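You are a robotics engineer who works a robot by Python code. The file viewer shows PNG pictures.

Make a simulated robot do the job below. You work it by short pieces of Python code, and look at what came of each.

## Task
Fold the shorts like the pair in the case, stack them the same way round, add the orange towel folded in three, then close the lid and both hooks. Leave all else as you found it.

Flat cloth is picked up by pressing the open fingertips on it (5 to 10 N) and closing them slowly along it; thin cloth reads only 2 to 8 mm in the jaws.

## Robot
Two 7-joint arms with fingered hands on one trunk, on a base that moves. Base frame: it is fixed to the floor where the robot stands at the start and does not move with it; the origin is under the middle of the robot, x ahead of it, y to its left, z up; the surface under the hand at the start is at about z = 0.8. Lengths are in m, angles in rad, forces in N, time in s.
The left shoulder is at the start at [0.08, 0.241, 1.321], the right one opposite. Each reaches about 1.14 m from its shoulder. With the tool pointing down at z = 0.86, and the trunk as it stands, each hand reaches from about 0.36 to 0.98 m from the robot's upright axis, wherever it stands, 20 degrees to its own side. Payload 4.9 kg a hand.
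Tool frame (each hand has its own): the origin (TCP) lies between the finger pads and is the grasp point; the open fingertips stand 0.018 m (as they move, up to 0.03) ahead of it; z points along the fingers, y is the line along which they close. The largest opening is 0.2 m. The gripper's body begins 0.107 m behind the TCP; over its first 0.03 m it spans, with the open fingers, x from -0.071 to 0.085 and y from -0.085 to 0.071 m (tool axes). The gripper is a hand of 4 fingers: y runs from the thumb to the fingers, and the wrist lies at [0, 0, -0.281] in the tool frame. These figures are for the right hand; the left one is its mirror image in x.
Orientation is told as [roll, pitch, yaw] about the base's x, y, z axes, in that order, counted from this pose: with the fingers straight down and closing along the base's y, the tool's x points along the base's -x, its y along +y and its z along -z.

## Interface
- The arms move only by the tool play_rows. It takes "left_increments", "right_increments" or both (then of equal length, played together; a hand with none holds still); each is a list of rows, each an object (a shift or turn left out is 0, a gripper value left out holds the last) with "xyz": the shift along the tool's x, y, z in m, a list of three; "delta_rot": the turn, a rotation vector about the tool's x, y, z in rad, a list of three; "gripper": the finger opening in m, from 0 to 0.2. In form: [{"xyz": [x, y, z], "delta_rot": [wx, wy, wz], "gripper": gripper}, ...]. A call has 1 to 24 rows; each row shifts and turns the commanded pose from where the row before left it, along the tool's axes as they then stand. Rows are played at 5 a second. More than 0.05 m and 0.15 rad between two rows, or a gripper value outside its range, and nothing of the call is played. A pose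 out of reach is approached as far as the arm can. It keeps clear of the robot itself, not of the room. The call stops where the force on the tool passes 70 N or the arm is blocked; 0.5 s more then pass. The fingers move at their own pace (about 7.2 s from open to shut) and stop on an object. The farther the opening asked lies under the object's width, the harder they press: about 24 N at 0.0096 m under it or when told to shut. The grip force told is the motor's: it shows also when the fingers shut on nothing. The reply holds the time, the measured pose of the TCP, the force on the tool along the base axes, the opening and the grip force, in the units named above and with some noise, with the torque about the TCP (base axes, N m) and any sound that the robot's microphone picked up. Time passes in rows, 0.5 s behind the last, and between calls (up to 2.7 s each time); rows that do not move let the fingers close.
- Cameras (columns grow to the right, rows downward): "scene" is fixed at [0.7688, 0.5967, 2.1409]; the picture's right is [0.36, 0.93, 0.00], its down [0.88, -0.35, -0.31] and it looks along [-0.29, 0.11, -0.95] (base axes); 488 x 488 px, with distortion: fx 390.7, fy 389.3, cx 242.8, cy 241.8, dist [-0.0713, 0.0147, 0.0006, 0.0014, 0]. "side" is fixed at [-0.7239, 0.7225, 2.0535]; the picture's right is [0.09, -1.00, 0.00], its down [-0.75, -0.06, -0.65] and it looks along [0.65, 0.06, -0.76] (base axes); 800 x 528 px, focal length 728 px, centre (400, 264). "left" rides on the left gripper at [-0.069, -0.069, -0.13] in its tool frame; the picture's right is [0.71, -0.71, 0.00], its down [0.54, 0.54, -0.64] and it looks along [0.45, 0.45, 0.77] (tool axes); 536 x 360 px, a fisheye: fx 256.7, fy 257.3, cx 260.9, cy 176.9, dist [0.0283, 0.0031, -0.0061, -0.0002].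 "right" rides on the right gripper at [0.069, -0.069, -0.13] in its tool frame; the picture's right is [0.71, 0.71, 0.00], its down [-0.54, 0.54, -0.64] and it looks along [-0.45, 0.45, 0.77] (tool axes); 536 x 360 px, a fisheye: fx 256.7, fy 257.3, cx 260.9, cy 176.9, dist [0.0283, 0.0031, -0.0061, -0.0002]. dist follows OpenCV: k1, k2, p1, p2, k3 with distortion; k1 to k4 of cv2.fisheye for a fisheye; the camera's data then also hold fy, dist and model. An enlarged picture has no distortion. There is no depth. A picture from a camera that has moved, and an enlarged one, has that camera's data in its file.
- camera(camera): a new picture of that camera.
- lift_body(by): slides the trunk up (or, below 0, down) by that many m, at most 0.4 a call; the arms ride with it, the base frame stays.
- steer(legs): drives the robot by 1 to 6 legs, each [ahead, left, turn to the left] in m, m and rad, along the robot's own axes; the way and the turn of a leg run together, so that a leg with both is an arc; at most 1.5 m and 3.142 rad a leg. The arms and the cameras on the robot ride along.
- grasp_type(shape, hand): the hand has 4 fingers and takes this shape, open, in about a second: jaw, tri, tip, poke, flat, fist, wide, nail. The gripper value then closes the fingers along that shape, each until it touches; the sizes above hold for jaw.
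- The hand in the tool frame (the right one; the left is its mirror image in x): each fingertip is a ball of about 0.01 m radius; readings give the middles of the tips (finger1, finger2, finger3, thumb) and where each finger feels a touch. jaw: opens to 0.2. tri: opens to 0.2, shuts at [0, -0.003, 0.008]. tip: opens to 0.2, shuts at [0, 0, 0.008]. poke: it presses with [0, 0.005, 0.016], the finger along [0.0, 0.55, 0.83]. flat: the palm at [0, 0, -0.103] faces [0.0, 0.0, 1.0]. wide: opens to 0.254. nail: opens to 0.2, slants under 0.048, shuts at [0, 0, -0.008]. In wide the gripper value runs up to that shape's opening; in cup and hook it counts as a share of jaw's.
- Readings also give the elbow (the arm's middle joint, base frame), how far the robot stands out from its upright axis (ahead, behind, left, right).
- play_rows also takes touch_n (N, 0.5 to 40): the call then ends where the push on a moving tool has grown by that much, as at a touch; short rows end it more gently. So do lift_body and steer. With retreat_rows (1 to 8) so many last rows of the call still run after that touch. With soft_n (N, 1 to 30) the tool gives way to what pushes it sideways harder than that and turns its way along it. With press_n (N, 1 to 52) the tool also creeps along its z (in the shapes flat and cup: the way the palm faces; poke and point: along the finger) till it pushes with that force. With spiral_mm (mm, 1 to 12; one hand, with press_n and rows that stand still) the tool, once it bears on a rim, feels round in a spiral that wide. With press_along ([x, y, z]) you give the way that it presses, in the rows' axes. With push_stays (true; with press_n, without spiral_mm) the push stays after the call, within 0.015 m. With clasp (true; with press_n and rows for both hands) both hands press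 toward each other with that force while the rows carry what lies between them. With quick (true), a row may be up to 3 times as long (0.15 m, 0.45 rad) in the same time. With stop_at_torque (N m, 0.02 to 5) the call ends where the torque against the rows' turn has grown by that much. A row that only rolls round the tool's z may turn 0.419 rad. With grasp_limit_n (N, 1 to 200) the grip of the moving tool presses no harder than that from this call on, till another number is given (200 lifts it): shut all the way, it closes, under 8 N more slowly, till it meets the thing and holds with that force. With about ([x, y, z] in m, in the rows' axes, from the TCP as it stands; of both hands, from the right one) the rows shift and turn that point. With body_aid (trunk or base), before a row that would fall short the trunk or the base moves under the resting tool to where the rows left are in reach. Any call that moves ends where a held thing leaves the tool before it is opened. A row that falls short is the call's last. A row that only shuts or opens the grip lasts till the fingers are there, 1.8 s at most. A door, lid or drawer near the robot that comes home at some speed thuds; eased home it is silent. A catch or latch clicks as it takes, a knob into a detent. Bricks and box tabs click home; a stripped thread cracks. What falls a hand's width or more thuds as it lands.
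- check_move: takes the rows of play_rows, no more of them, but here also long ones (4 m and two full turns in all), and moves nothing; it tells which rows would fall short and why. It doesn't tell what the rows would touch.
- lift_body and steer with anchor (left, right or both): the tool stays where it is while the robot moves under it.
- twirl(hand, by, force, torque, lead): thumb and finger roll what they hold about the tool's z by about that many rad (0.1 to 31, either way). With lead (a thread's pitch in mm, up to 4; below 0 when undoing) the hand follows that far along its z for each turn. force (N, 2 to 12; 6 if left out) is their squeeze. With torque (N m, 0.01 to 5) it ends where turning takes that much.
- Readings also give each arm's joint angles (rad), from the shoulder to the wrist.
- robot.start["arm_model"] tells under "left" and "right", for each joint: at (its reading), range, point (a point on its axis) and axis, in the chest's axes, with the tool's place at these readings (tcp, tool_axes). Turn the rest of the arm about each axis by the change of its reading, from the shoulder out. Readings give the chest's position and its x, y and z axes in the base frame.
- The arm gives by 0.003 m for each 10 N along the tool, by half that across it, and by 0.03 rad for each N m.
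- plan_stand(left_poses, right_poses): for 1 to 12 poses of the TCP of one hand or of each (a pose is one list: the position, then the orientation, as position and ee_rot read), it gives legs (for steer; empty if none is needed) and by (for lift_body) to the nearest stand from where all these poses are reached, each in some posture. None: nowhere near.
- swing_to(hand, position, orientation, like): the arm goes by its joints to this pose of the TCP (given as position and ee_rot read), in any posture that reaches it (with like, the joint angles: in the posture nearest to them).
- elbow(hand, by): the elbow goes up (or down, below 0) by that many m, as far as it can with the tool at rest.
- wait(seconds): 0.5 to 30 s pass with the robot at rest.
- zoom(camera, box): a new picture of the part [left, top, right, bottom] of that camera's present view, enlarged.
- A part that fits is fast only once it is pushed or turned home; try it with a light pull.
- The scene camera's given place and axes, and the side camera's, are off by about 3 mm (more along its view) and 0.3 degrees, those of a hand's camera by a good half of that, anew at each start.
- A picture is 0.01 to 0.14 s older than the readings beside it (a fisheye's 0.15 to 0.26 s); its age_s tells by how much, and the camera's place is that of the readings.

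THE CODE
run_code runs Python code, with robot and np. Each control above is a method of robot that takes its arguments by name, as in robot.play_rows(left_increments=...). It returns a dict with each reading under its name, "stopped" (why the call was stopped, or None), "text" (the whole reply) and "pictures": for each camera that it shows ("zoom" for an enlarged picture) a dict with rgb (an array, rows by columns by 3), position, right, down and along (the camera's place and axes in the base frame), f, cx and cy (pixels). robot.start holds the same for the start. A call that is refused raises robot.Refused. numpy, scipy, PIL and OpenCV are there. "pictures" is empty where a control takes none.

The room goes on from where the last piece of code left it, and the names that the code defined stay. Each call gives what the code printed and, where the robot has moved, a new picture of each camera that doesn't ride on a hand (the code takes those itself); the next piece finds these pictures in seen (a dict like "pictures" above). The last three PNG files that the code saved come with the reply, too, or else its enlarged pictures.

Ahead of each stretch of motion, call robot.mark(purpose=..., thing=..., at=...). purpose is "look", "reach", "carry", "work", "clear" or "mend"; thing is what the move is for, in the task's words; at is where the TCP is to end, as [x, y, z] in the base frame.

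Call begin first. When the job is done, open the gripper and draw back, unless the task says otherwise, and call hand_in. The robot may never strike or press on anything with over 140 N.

Request:
begin()

```text
The code runs in /workdir/runs/start0.
clock: 0.0
left_position: [0.3803, 0.4483, 1.0372]
left_ee_rot: [-0.002, 0.0, -0.002]
left_force: [0.0, 0.0, 0.0]
left_ft_torque: [0.0, 0.0, 0.0]
left_grip_width: 0.1999
left_gripper_force: 0.1
left_shape: jaw
left_fingertips: [[-0.1102, 0.0001, 0.0082], [0.0008, 0.1105, 0.0076], [0.1096, 0.0008, 0.008], [0.0001, -0.1099, 0.0075]]
left_joint angles: [-1.428, -1.159, 1.768, 2.478, 1.452, -2.009, 2.264]
left_elbow: [0.061, 0.655, 1.149]
right_position: [0.5756, 0.1171, 0.9666]
right_ee_rot: [-0.002, 0.002, 0.0]
right_force: [0.0, 0.0, 0.0]
right_ft_torque: [0.0, 0.0, 0.0]
right_grip_width: 0.1999
right_gripper_force: 0.0
right_shape: jaw
right_fingertips: [[0.1085, -0.0003, 0.0085], [-0.0002, 0.1091, 0.0081], [-0.1095, -0.0002, 0.0079], [-0.0004, -0.1097, 0.0082]]
right_joint angles: [0.216, 1.299, -1.482, 1.765, 1.316, -1.707, -0.052]
right_elbow: [0.51, -0.293, 1.204]
trunk travel left (down, up): [-0.338, 0.502]
robot x, y, heading: [-0.0016, 0.0014, 0.004]
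stands out: [0.7, 0.3, 0.75, 0.36]
chest position: [0.0046, 0.003, 1.3204]
chest axes: [[1.0, -0.0001, -0.0035], [0.0001, 1.0, -0.0022], [0.0035, 0.0022, 1.0]]
at 0 s; pictures: scene, side
```

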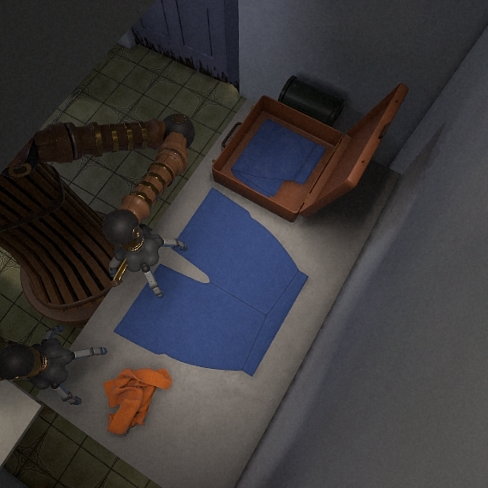

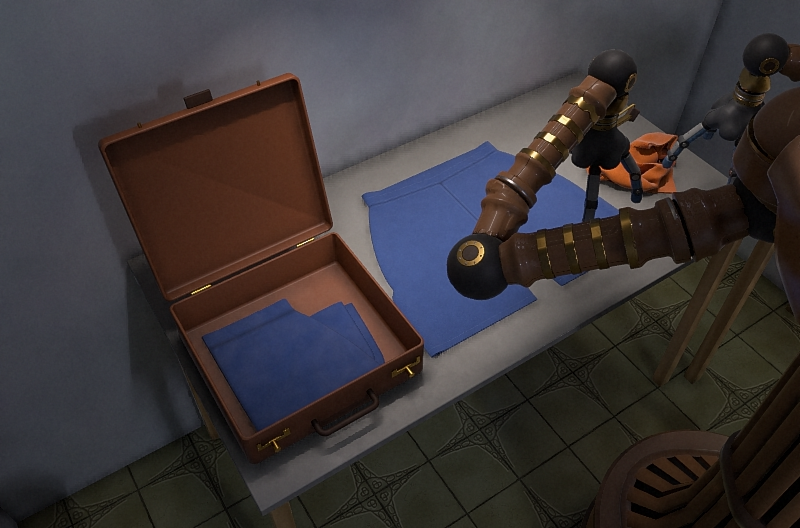

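```python
import numpy as np, cv2
from PIL import Image
print(robot.start.keys())
for k,v in robot.start['pictures'].items():
    print(k,{a:(b if a!='rgb' else b.shape) for a,b in v.items()})
print(robot.start['arm_model'])
def save(p,name,scale=1):
    im=Image.fromarray(p['rgb'] if isinstance(p,dict) else p)
    if scale!=1: im=im.resize((int(im.width*scale),int(im.height*scale)),Image.LANCZOS)
    im.save(name)
z1=robot.zoom(camera='side',box=[80,50,450,480])
z2=robot.zoom(camera='scene',box=[195,70,420,240])
z3=robot.zoom(camera='scene',box=[80,170,330,450])
for i,z in enumerate([z1,z2,z3]):
    p=z['pictures']['zoom']; print({a:(b if a!='rgb' else b.shape) for a,b in p.items()}); save(p,f'z{i}.png')
```

```text
dict_keys(['stopped', 'text', 'clock', 'left_position', 'left_ee_rot', 'left_force', 'left_ft_torque', 'left_grip_width', 'left_gripper_force', 'left_shape', 'left_fingertips', 'left_joint angles', 'left_elbow', 'right_position', 'right_ee_rot', 'right_force', 'right_ft_torque', 'right_grip_width', 'right_gripper_force', 'right_shape', 'right_fingertips', 'right_joint angles', 'right_elbow', 'trunk travel left (down, up)', 'robot x, y, heading', 'stands out', 'chest position', 'chest axes', 'pictures', 'arm_model'])
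scene {'position': array([0.7688, 0.5967, 2.1409]), 'right': array([0.3643, 0.9313, 0.    ]), 'down': array([ 0.8848, -0.3461, -0.3119]), 'along': array([-0.2904,  0.1136, -0.9501]), 'f': 390.7, 'cx': 242.8, 'cy': 241.8, 'fy': 389.3, 'dist': array([-0.0713,  0.0147,  0.0006,  0.0014,  0.    ]), 'model': 'radial', 'age_s': 0.035, 'rgb': (488, 488, 3)}
right {'position': array([0.5062, 0.0479, 1.0959]), 'right': array([-7.069e-01,  7.073e-01,  3.000e-04]), 'down': array([0.5427, 0.542 , 0.6418]), 'along': array([ 0.4538,  0.4538, -0.7669]), 'f': 256.7, 'cx': 260.9, 'cy': 176.9, 'fy': 257.3, 'dist': array([ 0.0283,  0.0031, -0.0061, -0.0002]), 'model': 'fisheye', 'age_s': 0.223, 'rgb': (360, 536, 3)}
left {'position': array([0.4485, 0.3784, 1.1666]), 'right': array([-0.7089, -0.7053,  0.0016]), 'down': array([-0.5402,  0.5445,  0.6416]), 'along': array([-0.4534,  0.454 , -0.767 ]), 'f': 256.7, 'cx': 260.9, 'cy': 176.9, 'fy': 257.3, 'dist': array([ 0.0283,  0.0031, -0.0061, -0.0002]), 'model': 'fisheye', 'age_s': 0.22, 'rgb': (360, 536, 3)}
side {'position': array([-0.7239,  0.7225,  2.0535]), 'right': array([ 0.0856, -0.9963,  0.    ]), 'down': array([-0.7529, -0.0647, -0.6549]), 'along': array([ 0.6525,  0.056 , -0.7557]), 'f': 727.9, 'cx': 400.0, 'cy': 264.0, 'age_s': 0.045, 'rgb': (528, 800, 3)}
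{'left': {'at': [-1.42803, -1.1582, 1.76819, 2.47802, 1.45194, -2.0087, 2.26456], 'range': [[-1.8675, 1.8675], [-1.15192, 2.16421], [-2.56563, 2.56563], [0.03491, 2.56563], [-2.86234, 2.86234], [-2.00713, 2.00713], [-3.00197, 3.00197]], 'point': [[0.075, 0.2377, 0.1113], [0.0754, 0.238, 0.0009], [0.0581, 0.3598, -0.0526], [0.0574, 0.6529, -0.17], [0.1768, 0.6063, -0.1177], [0.3711, 0.4431, 0.0023], [0.3716, 0.4432, -0.0677]], 'axis': [[-0.0035, -0.0022, 1.0], [-0.9898, -0.1423, -0.0038], [0.1289, -0.9077, 0.3993], [0.2532, -0.3592, -0.8982], [-0.6922, 0.5814, -0.4276], [-0.6411, -0.7675, -0.0058], [-0.0068, -0.0019, 1.0]], 'slides': [False, False, False, False, False, False, False], 'tcp': [0.373, 0.4436, -0.2784], 'tool_axes': [[-1.0, 0.0022, -0.0068], [0.0022, 1.0, 0.0019], [0.0068, 0.0019, -1.0]]}, 'right': {'at': [0.2159, 1.29835, -1.48161, 1.76488, 1.31633, -1.70606, -0.05149], 'range': [[-1.8675, 1.8675], [-1.15192, 2.16421], [-2.56563, 2.56563], [0.03491, 2.56563], [-2.86234, 2.86234], [-2.00713, 2.00713], [-3.00197, 3.00197]], 'point': [[0.075, -0.2441, 0.1102], [0.0754, -0.2439, -0.0001], [0.2017, -0.2715, -0.0359], [0.5063, -0.2958, -0.1155], [0.5531, -0.1658, -0.1073], [0.5672, 0.1118, -0.0685], [0.5676, 0.112, -0.1385]], 'axis': [[0.0035, 0.0022, -1.0], [-0.2142, -0.9768, -0.0029], [0.9417, -0.2057, -0.2662], [0.2393, -0.1465, 0.9598], [0.0504, 0.9891, 0.1384], [0.9987, -0.0516, 0.0053], [0.0055, 0.0033, -1.0]], 'slides': [False, False, False, False, False, False, False], 'tcp': [0.5688, 0.1127, -0.3492], 'tool_axes': [[-1.0, 0.0001, -0.0055], [0.0001, 1.0, 0.0033], [0.0055, 0.0033, -1.0]]}}
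{'position': array([-0.7239,  0.7225,  2.0535]), 'right': array([ 0.0856, -0.9963,  0.    ]), 'down': array([-0.7529, -0.0647, -0.6549]), 'along': array([ 0.6525,  0.056 , -0.7557]), 'f': 893.9, 'cx': 491.2, 'cy': 262.8, 'age_s': 0.045, 'rgb': (528, 800, 3)}
{'position': array([0.7688, 0.5967, 2.1409]), 'right': array([0.3643, 0.9313, 0.    ]), 'down': array([ 0.8848, -0.3461, -0.3119]), 'along': array([-0.2904,  0.1136, -0.9501]), 'f': 826.9, 'cx': 103.0, 'cy': 433.5, 'age_s': 0.035, 'rgb': (488, 488, 3)}
{'position': array([0.7688, 0.5967, 2.1409]), 'right': array([0.3643, 0.9313, 0.    ]), 'down': array([ 0.8848, -0.3461, -0.3119]), 'along': array([-0.2904,  0.1136, -0.9501]), 'f': 659.7, 'cx': 311.1, 'cy': 123.6, 'age_s': 0.035, 'rgb': (488, 488, 3)}
at 0 s; pictures: z0.png, z1.png, z2.png
```

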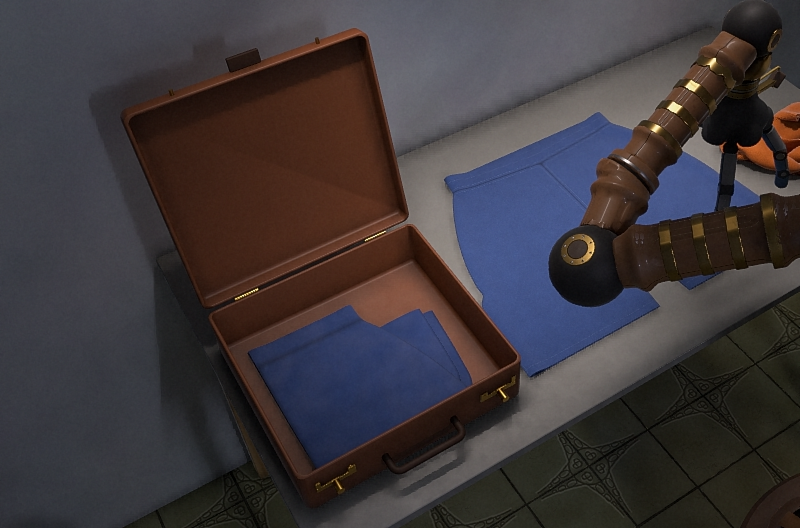

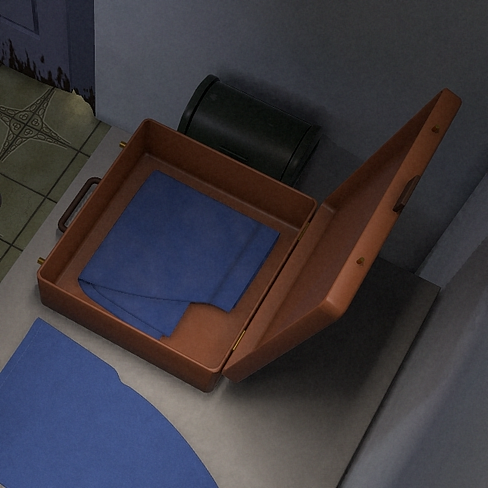

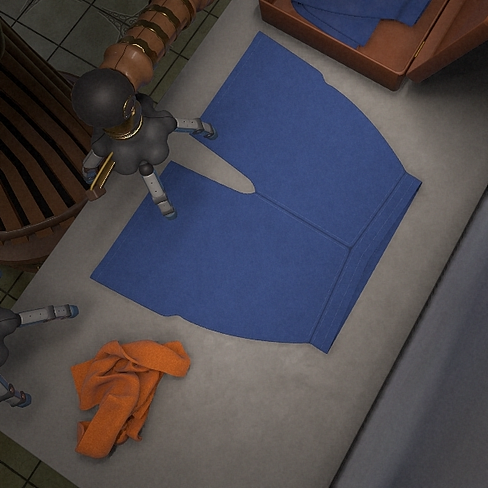

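```python
def Z(cam,box,name,scale=1,gamma=1.0):
    p=robot.zoom(camera=cam,box=box)['pictures']['zoom']
    im=(255*(p['rgb']/255.)**gamma).astype(np.uint8)
    save(im,name,scale); return p
za=Z('side',[185,275,405,445],'z0.png',1.5,0.7)
zb=Z('scene',[220,105,340,215],'z1.png',2,0.7)
zc=Z('side',[230,340,440,470],'z2.png',1.5,0.7)
```

```text
at 0 s; pictures: z0.png, z1.png, z2.png
```

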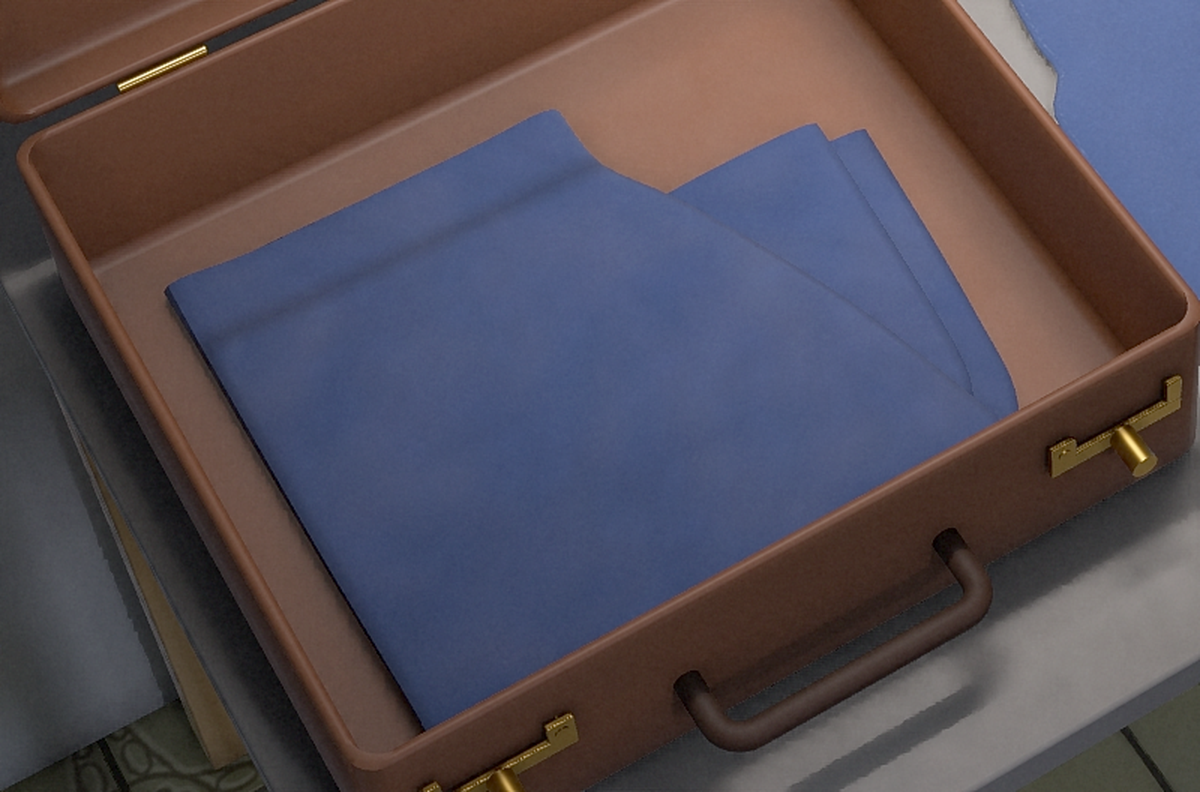

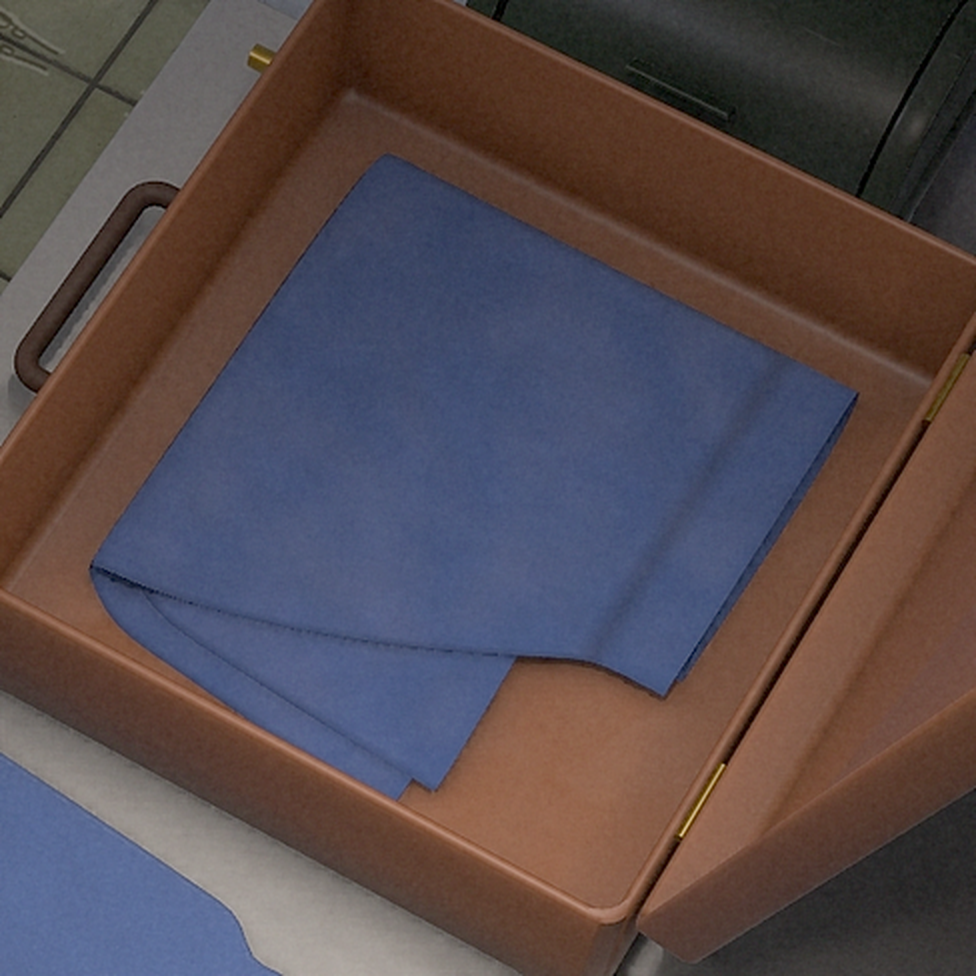

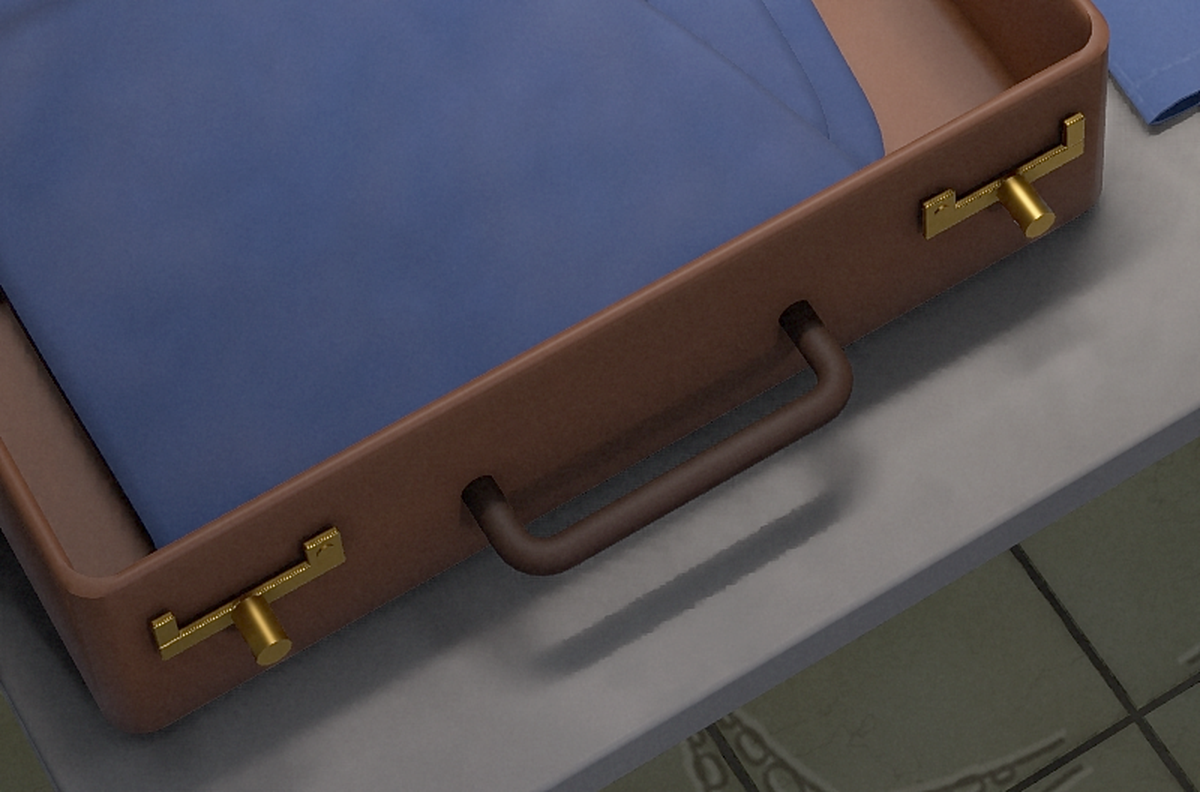

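```python
def ray(p,u,v):
    f=p['f']; fy=p.get('fy',f)
    m=p.get('model')
    K=np.array([[f,0,p['cx']],[0,fy,p['cy']],[0,0,1.]])
    if m=='radial':
        x,y=cv2.undistortPoints(np.array([[[u,v]]],float),K,np.array(p['dist'],float))[0,0]
    elif m=='fisheye':
        x,y=cv2.fisheye.undistortPoints(np.array([[[u,v]]],float),K,np.array(p['dist'],float))[0,0]
    else:
        x=(u-p['cx'])/f; y=(v-p['cy'])/fy
    d=x*np.array(p['right'])+y*np.array(p['down'])+np.array(p['along'])
    return np.array(p['position']),d/np.linalg.norm(d)
def hit(p,u,v,z=0.8):
    o,d=ray(p,u,v); return o+d*(z-o[2])/d[2]
def proj(p,P):
    P=np.atleast_2d(P)-np.array(p['position'])
    X=P@np.array(p['right']);Y=P@np.array(p['down']);Zc=P@np.array(p['along'])
    f=p['f']; fy=p.get('fy',f); m=p.get('model')
    if m=='fisheye':
        r=np.hypot(X,Y)+1e-12; th=np.arctan2(r,Zc); k=p['dist']
        td=th*(1+k[0]*th**2+k[1]*th**4+k[2]*th**6+k[3]*th**8)
        x=td*X/r;y=td*Y/r
        x=np.where(th>1.45,1e3,x)
    else:
        x=X/Zc;y=Y/Zc
        if m=='radial':
            k1,k2,p1,p2,k3=p['dist']; r2=x*x+y*y
            c=1+k1*r2+k2*r2*r2+k3*r2**3
            x,y=x*c+2*p1*x*y+p2*(r2+2*x*x), y*c+p1*(r2+2*y*y)+2*p2*x*y
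    return np.stack([f*x+p['cx'],fy*y+p['cy']],1)
def tri(*obs):
    A=np.zeros((3,3));b=np.zeros(3);rs=[]
    for p,u,v in obs:
        o,d=ray(p,u,v); M=np.eye(3)-np.outer(d,d); A+=M;b+=M@o; rs.append((o,M))
    X=np.linalg.solve(A,b)
    return X,[float(np.linalg.norm(M@(X-o))) for o,M in rs]
S0=robot.start['pictures']
sc,sd=S0['scene'],S0['side']
pz0=z1['pictures']['zoom'];pz1=z2['pictures']['zoom'];pz2=z3['pictures']['zoom']
np.set_printoptions(precision=4,suppress=True)
print('waist R',tri((pz2,328,353),(pz0,600,113)))
print('waist L',tri((pz2,422,181),(pz0,445,178)))
print('hem L out',tri((pz2,260,31),(pz0,530,376)))
print('seam',tri((pz2,352,248),(pz0,541,163)))
for n,(u,v) in dict(e1=(0,372),e2=(213,0),far1=(330,487),far2=(487,178),r1=(0,437),r2=(70,487)).items(): print(n,hit(pz2,u,v))
print(hit(pz1,440,288),hit(pz1,112,127))
print('front edge',hit(sd,263,512),hit(sd,690,262))
save(S0['left'],'l.png',2);save(S0['right'],'r.png',2)
```

```text
waist R (array([0.8024, 0.6178, 0.8041]), [0.0005323099758280264, 0.0005323099758279867])
waist L (array([0.5621, 0.9242, 0.8134]), [0.0014188036336555644, 0.0014188036336553935])
hem L out (array([0.114 , 0.7296, 0.8007]), [0.00026715546611695936, 0.00026715546611708236])
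seam (array([0.6348, 0.737 , 0.8025]), [0.0003854008019416892, 0.0003854008019416508])
e1 [0.6067 0.0241 0.8   ]
e2 [0.0013 0.6568 0.8   ]
far1 [1.0167 0.5365 0.8   ]
far2 [0.6035 1.0548 0.8   ]
r1 [ 0.7177 -0.0015  0.8   ]
r2 [0.8451 0.0978 0.8   ]
[0.323  1.4266 0.8   ] [-0.2184  1.0017  0.8   ]
front edge [-0.2374  1.0061  0.8   ] [0.4211 0.1559 0.8   ]
at 0 s; pictures: l.png, r.png
```

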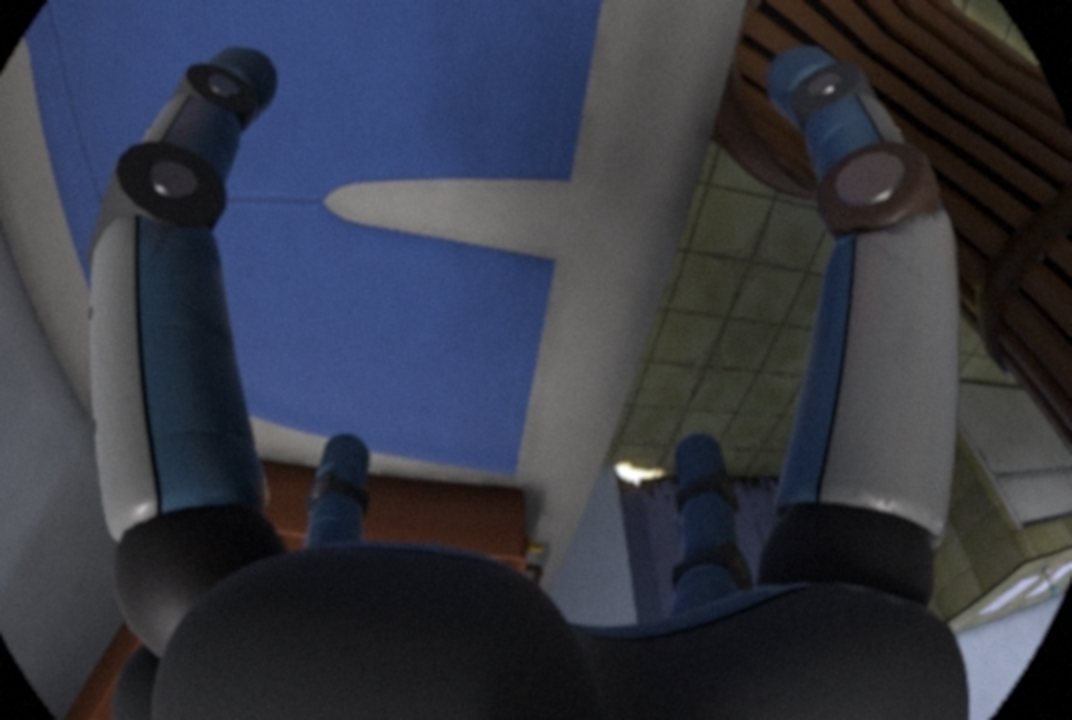

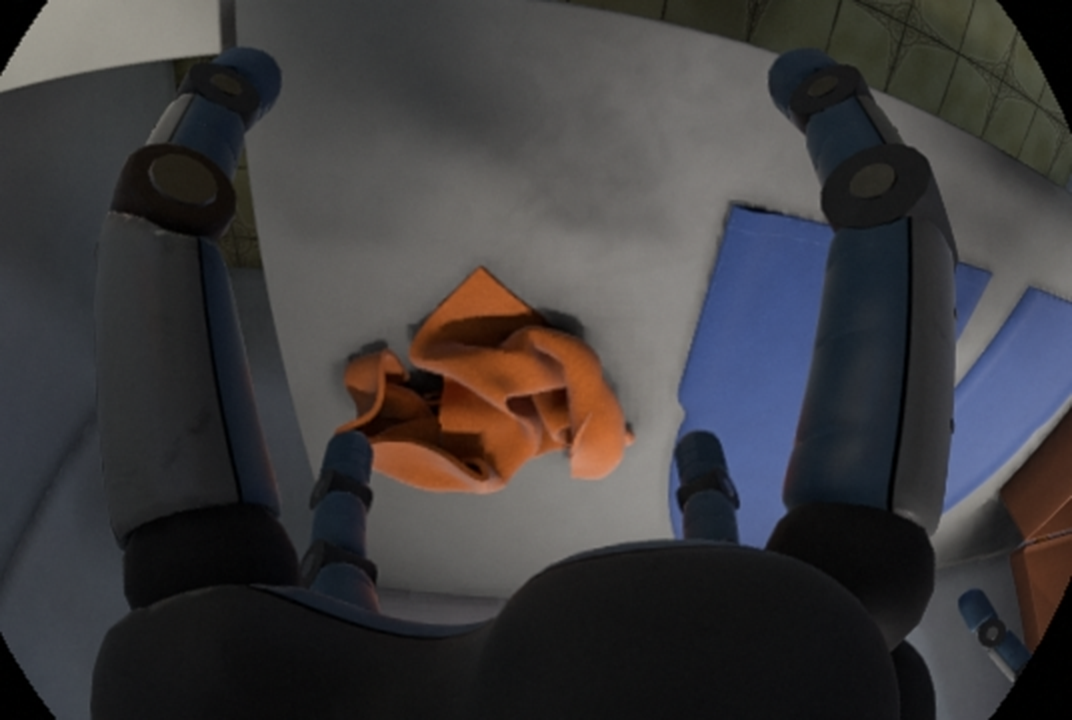

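```python
TH=np.arctan2(0.6123,0.7906)
ea=np.array([np.cos(TH),np.sin(TH),0]); el=np.array([-np.sin(TH),np.cos(TH),0]); ez=np.array([0,0,1.])
def W(a,l,z): return a*ea+l*el+z*ez
def T(P): P=np.array(P); return np.array([P@ea,P@el,P[2]])
def rect(p,a0,a1,l0,l1,z=0.8,s=800,grid=0.05,gamma=0.75,name=None):
    H=int((a1-a0)*s);Wd=int((l1-l0)*s)
    aa=a1-(np.arange(H)+.5)/s; ll=l1-(np.arange(Wd)+.5)/s
    A,L=np.meshgrid(aa,ll,indexing='ij')
    P=A.reshape(-1,1)*ea+L.reshape(-1,1)*el+z*ez
    uv=proj(p,P).reshape(H,Wd,2).astype(np.float32)
    im=cv2.remap(p['rgb'],uv[...,0],uv[...,1],cv2.INTER_CUBIC)
    raw=im.copy()
    im=(255*(im/255.)**gamma).astype(np.uint8)
    if grid:
        ov=im.copy()
        for a in np.arange(np.ceil(a0/grid)*grid,a1,grid):
            y=int((a1-a)*s); cv2.line(ov,(0,y),(Wd,y),(255,255,255),1)
        for l in np.arange(np.ceil(l0/grid)*grid,l1,grid):
            x=int((l1-l)*s); cv2.line(ov,(x,0),(x,H),(255,255,255),1)
        im=cv2.addWeighted(ov,0.22,im,0.78,0)
        for a in np.arange(np.ceil(a0/grid)*grid,a1,grid):
            y=int((a1-a)*s); cv2.putText(im,f'{a:.2f}',(2,y-2),0,0.4,(255,255,0),1)
        for l in np.arange(np.ceil(l0/grid)*grid,l1,grid):
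            x=int((l1-l)*s); cv2.putText(im,f'{l:.2f}',(x+2,12),0,0.35,(255,255,0),1)
    if name: save(im,name)
    return raw
rect(sc,0.35,1.2,-0.5,1.0,0.803,900,name='a.png')
rect(sd,0.35,1.2,-0.5,1.0,0.803,900,name='b.png')
rect(zb,0.45,0.95,0.48,0.98,0.82,1800,name='c.png');
```

```text
at 0 s; pictures: a.png, b.png, c.png
```

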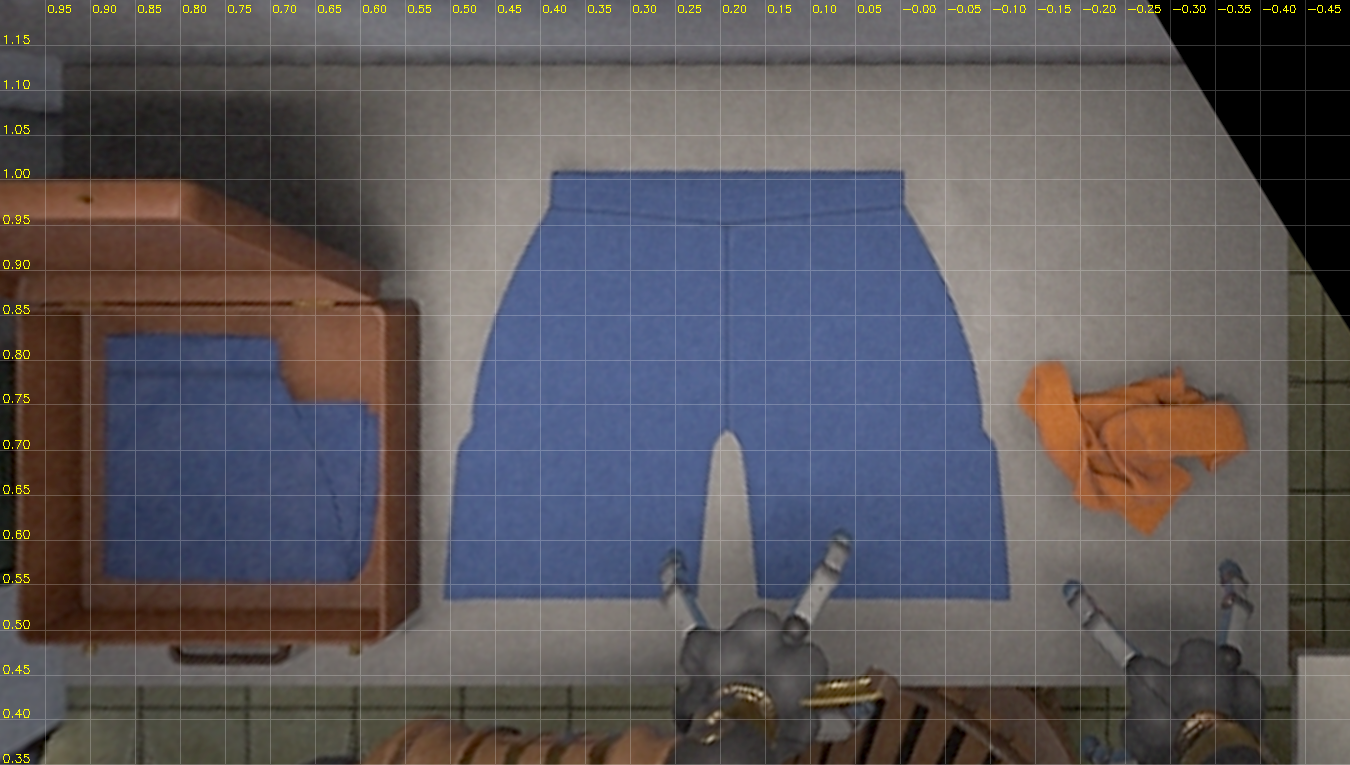

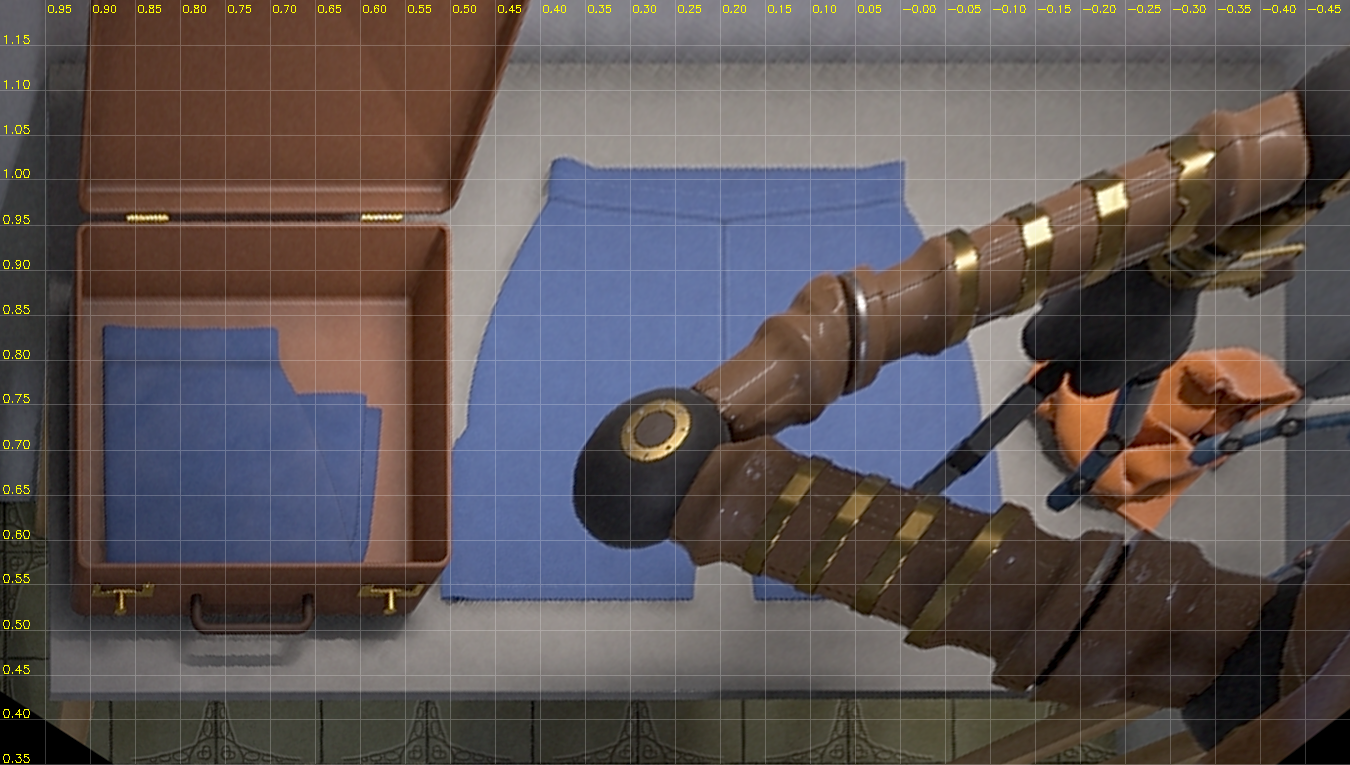

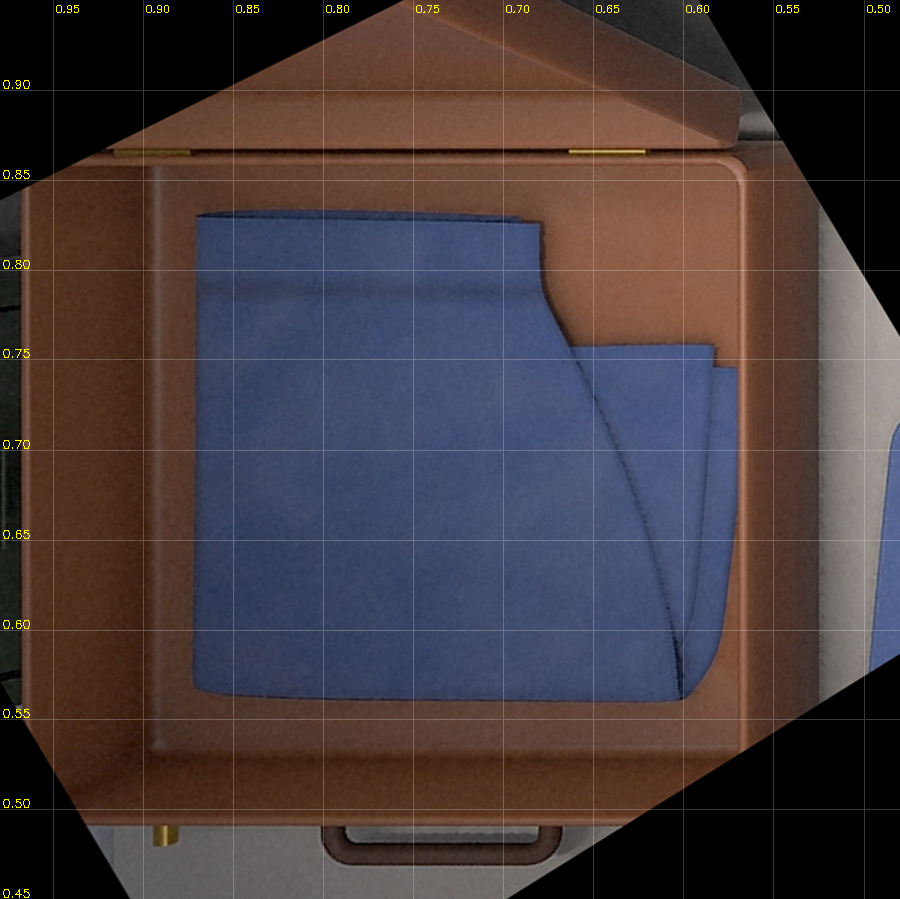

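```python
import time
zt=Z('scene',[95,355,185,445],'z0.png',2,0.7)
zh=Z('side',[560,40,720,230],'z1.png',1.5,0.6)
zl=Z('side',[90,60,320,170],'z2.png',1.5,0.6)
```

```text
at 0 s; pictures: z0.png, z1.png, z2.png
```

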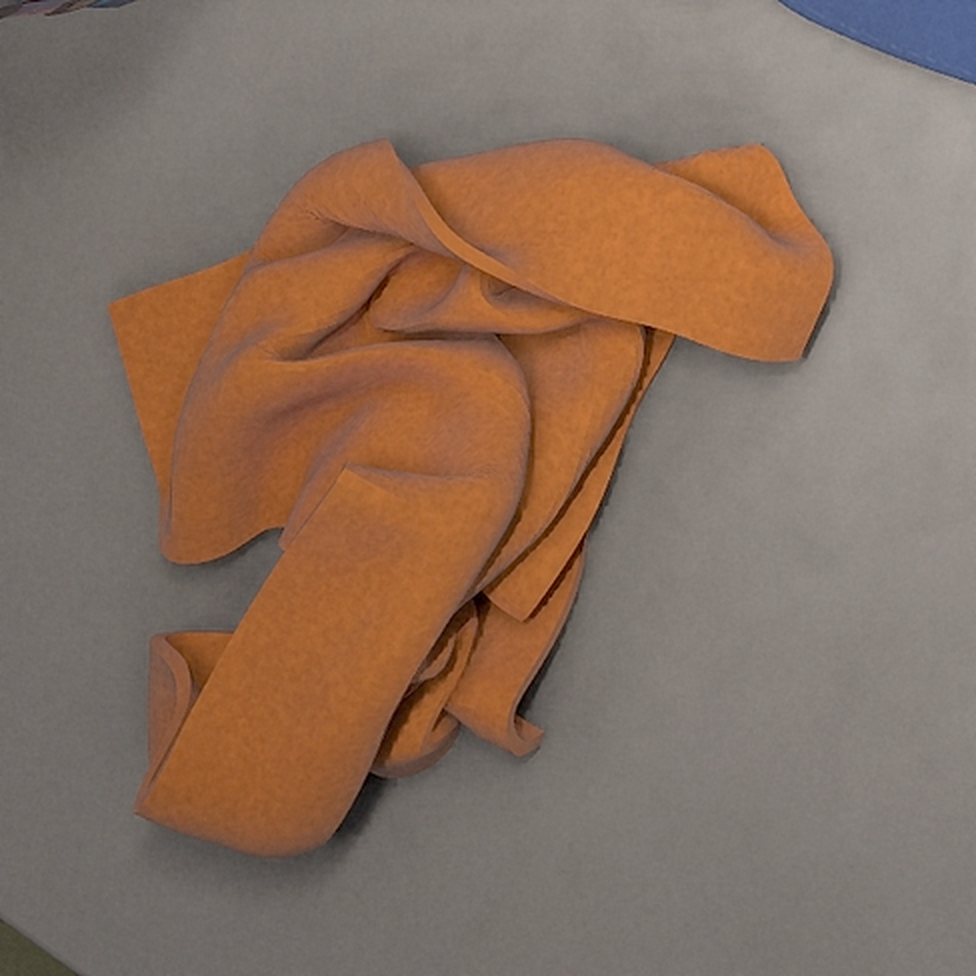

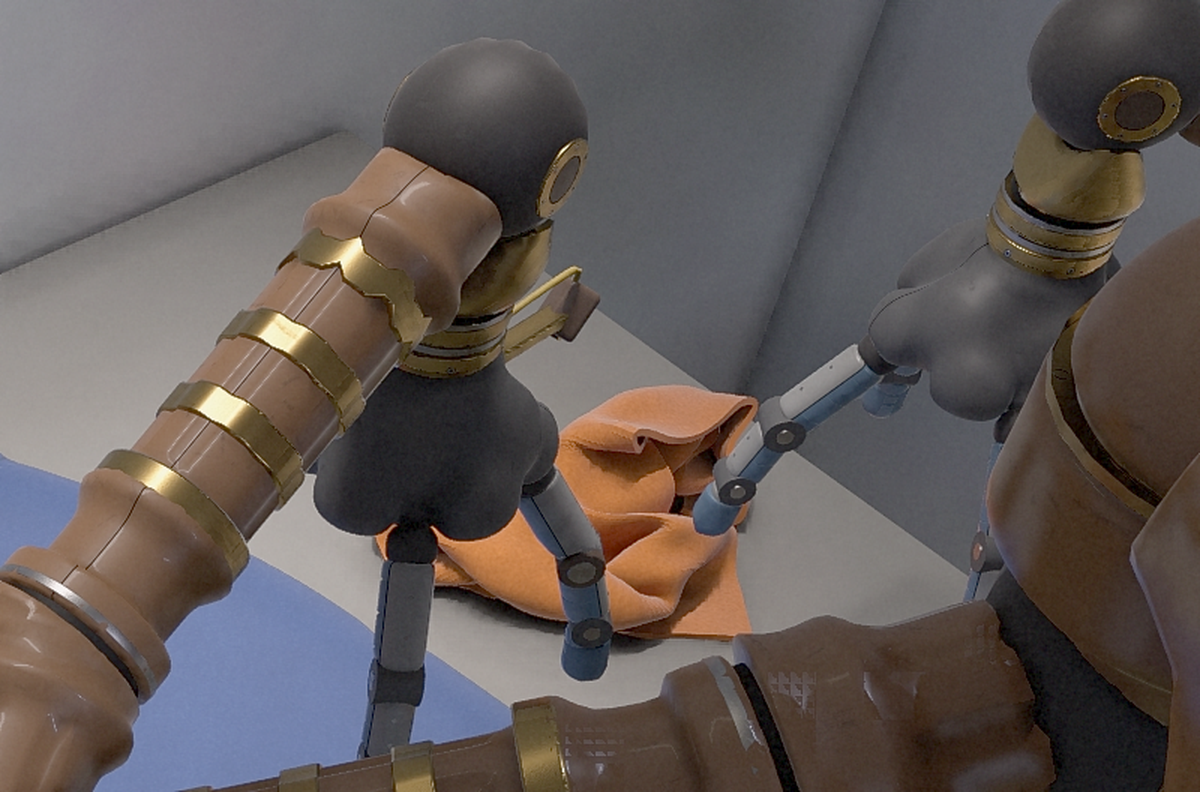

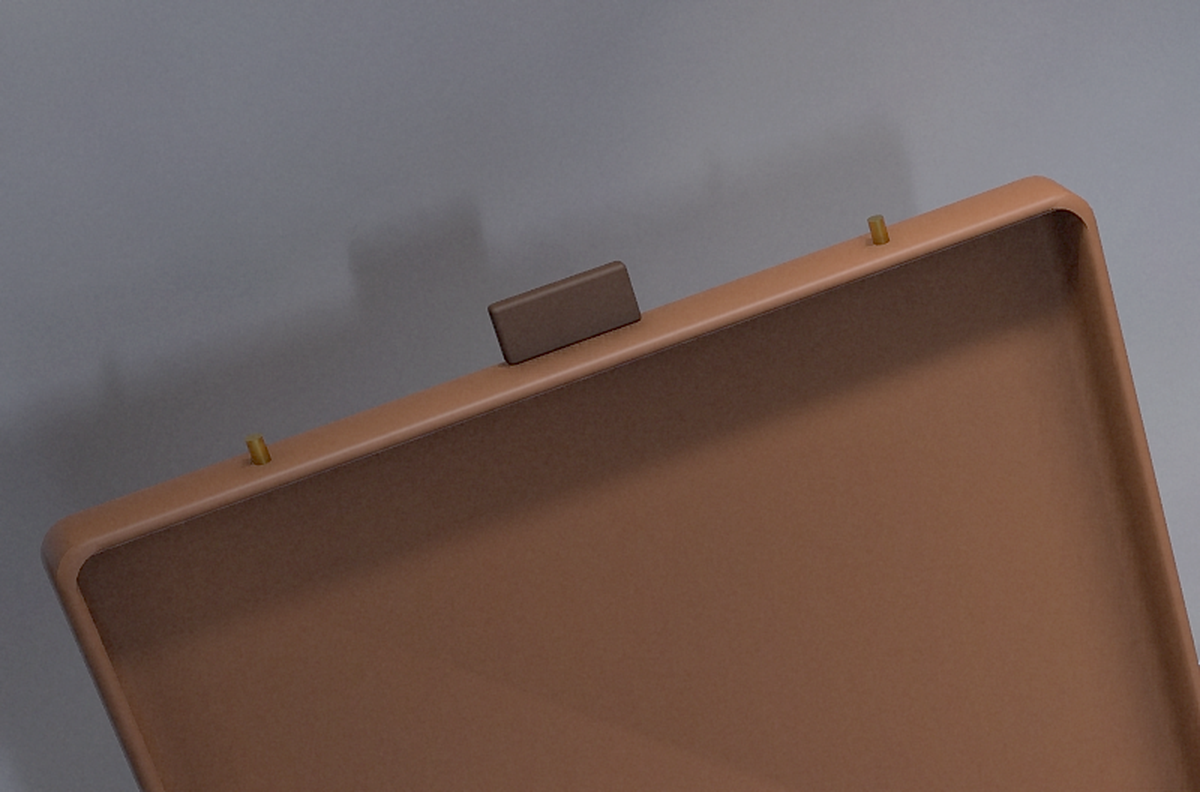

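```python
def tt(*o):
    X,e=tri(*o); return T(X).round(4),np.round(e,4)
zs_lid=Z('scene',[350,75,425,150],'z0.png',2,0.6)
print('hinge R', tt((zb,702/2,801/2),(pz0,376,236)))
print('hinge L', tt((zb,948/2,387/2),(pz0,247,294)))
print('pin L', tt((pz1,435,129),(zl,255/1.5,440/1.5)))
print('pin R', tt((pz1,360,261),(zl,876/1.5,219/1.5)))
print('knob L end', tt((zb,251/2,56/2),(zc,274/1.5,652/1.5)))
print('knob R end', tt((pz1,38,260),(zc,1041/1.5,225/1.5)))
print('model waist L', tt((zb,858/2,394/2),(za,166/1.5,291/1.5)))
print('model waist R', tt((zb,666/2,697/2),(za,556/1.5,110/1.5)))
print('model hem up', tt((zb,436/2,791/2),(za,817/1.5,123/1.5)))
print('front right rim', tt((pz1,40,274),(pz0,519,358)))
print('front left rim', tt((pz1,146,120),(pz0,303,476)))
print('back right rim', tt((pz1,217,372),(pz0,412,226)))
print('back left rim', tt((pz1,318,202),(pz0,210,315)))
print('lid top right', tt((pz1,325,303),(pz0,364,34)))
print('lid top left', tt((pz1,446,90),(pz0,124,117)))
rect(za,0.45,0.95,0.48,0.98,0.89,1800,name='b.png');
rect(pz1,0.45,0.95,0.48,0.98,0.89,1800,name='c.png');
```

```text
hinge R (array([0.8736, 0.606 , 0.8963]), array([0.0013, 0.0013]))
hinge L (array([0.8737, 0.847 , 0.8951]), array([0.0026, 0.0026]))
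pin L (array([0.9814, 0.8402, 1.2421]), array([0.0054, 0.0054]))
pin R (array([0.9807, 0.61  , 1.2448]), array([0.0043, 0.0043]))
knob L end (array([0.4938, 0.8695, 0.8485]), array([0.0023, 0.0023]))
knob R end (array([0.4933, 0.5826, 0.8515]), array([0.0012, 0.0012]))
model waist L (array([0.8307, 0.883 , 0.8042]), array([0.003, 0.003]))
model waist R (array([0.8275, 0.6898, 0.8057]), array([0.0027, 0.0027]))
model hem up (array([0.7573, 0.5915, 0.804 ]), array([0.0011, 0.0011]))
front right rim (array([0.5249, 0.5408, 0.894 ]), array([0.001, 0.001]))
front left rim (array([0.5228, 0.9102, 0.8902]), array([0.002, 0.002]))
back right rim (array([0.8676, 0.5393, 0.8896]), array([0.0005, 0.0005]))
back left rim (array([0.8683, 0.9148, 0.8916]), array([0.0025, 0.0025]))
lid top right (array([0.9676, 0.5396, 1.235 ]), array([0.0016, 0.0016]))
lid top left (array([0.969 , 0.9139, 1.234 ]), array([0.0061, 0.0061]))
at 0 s; pictures: z0.png, b.png, c.png
```

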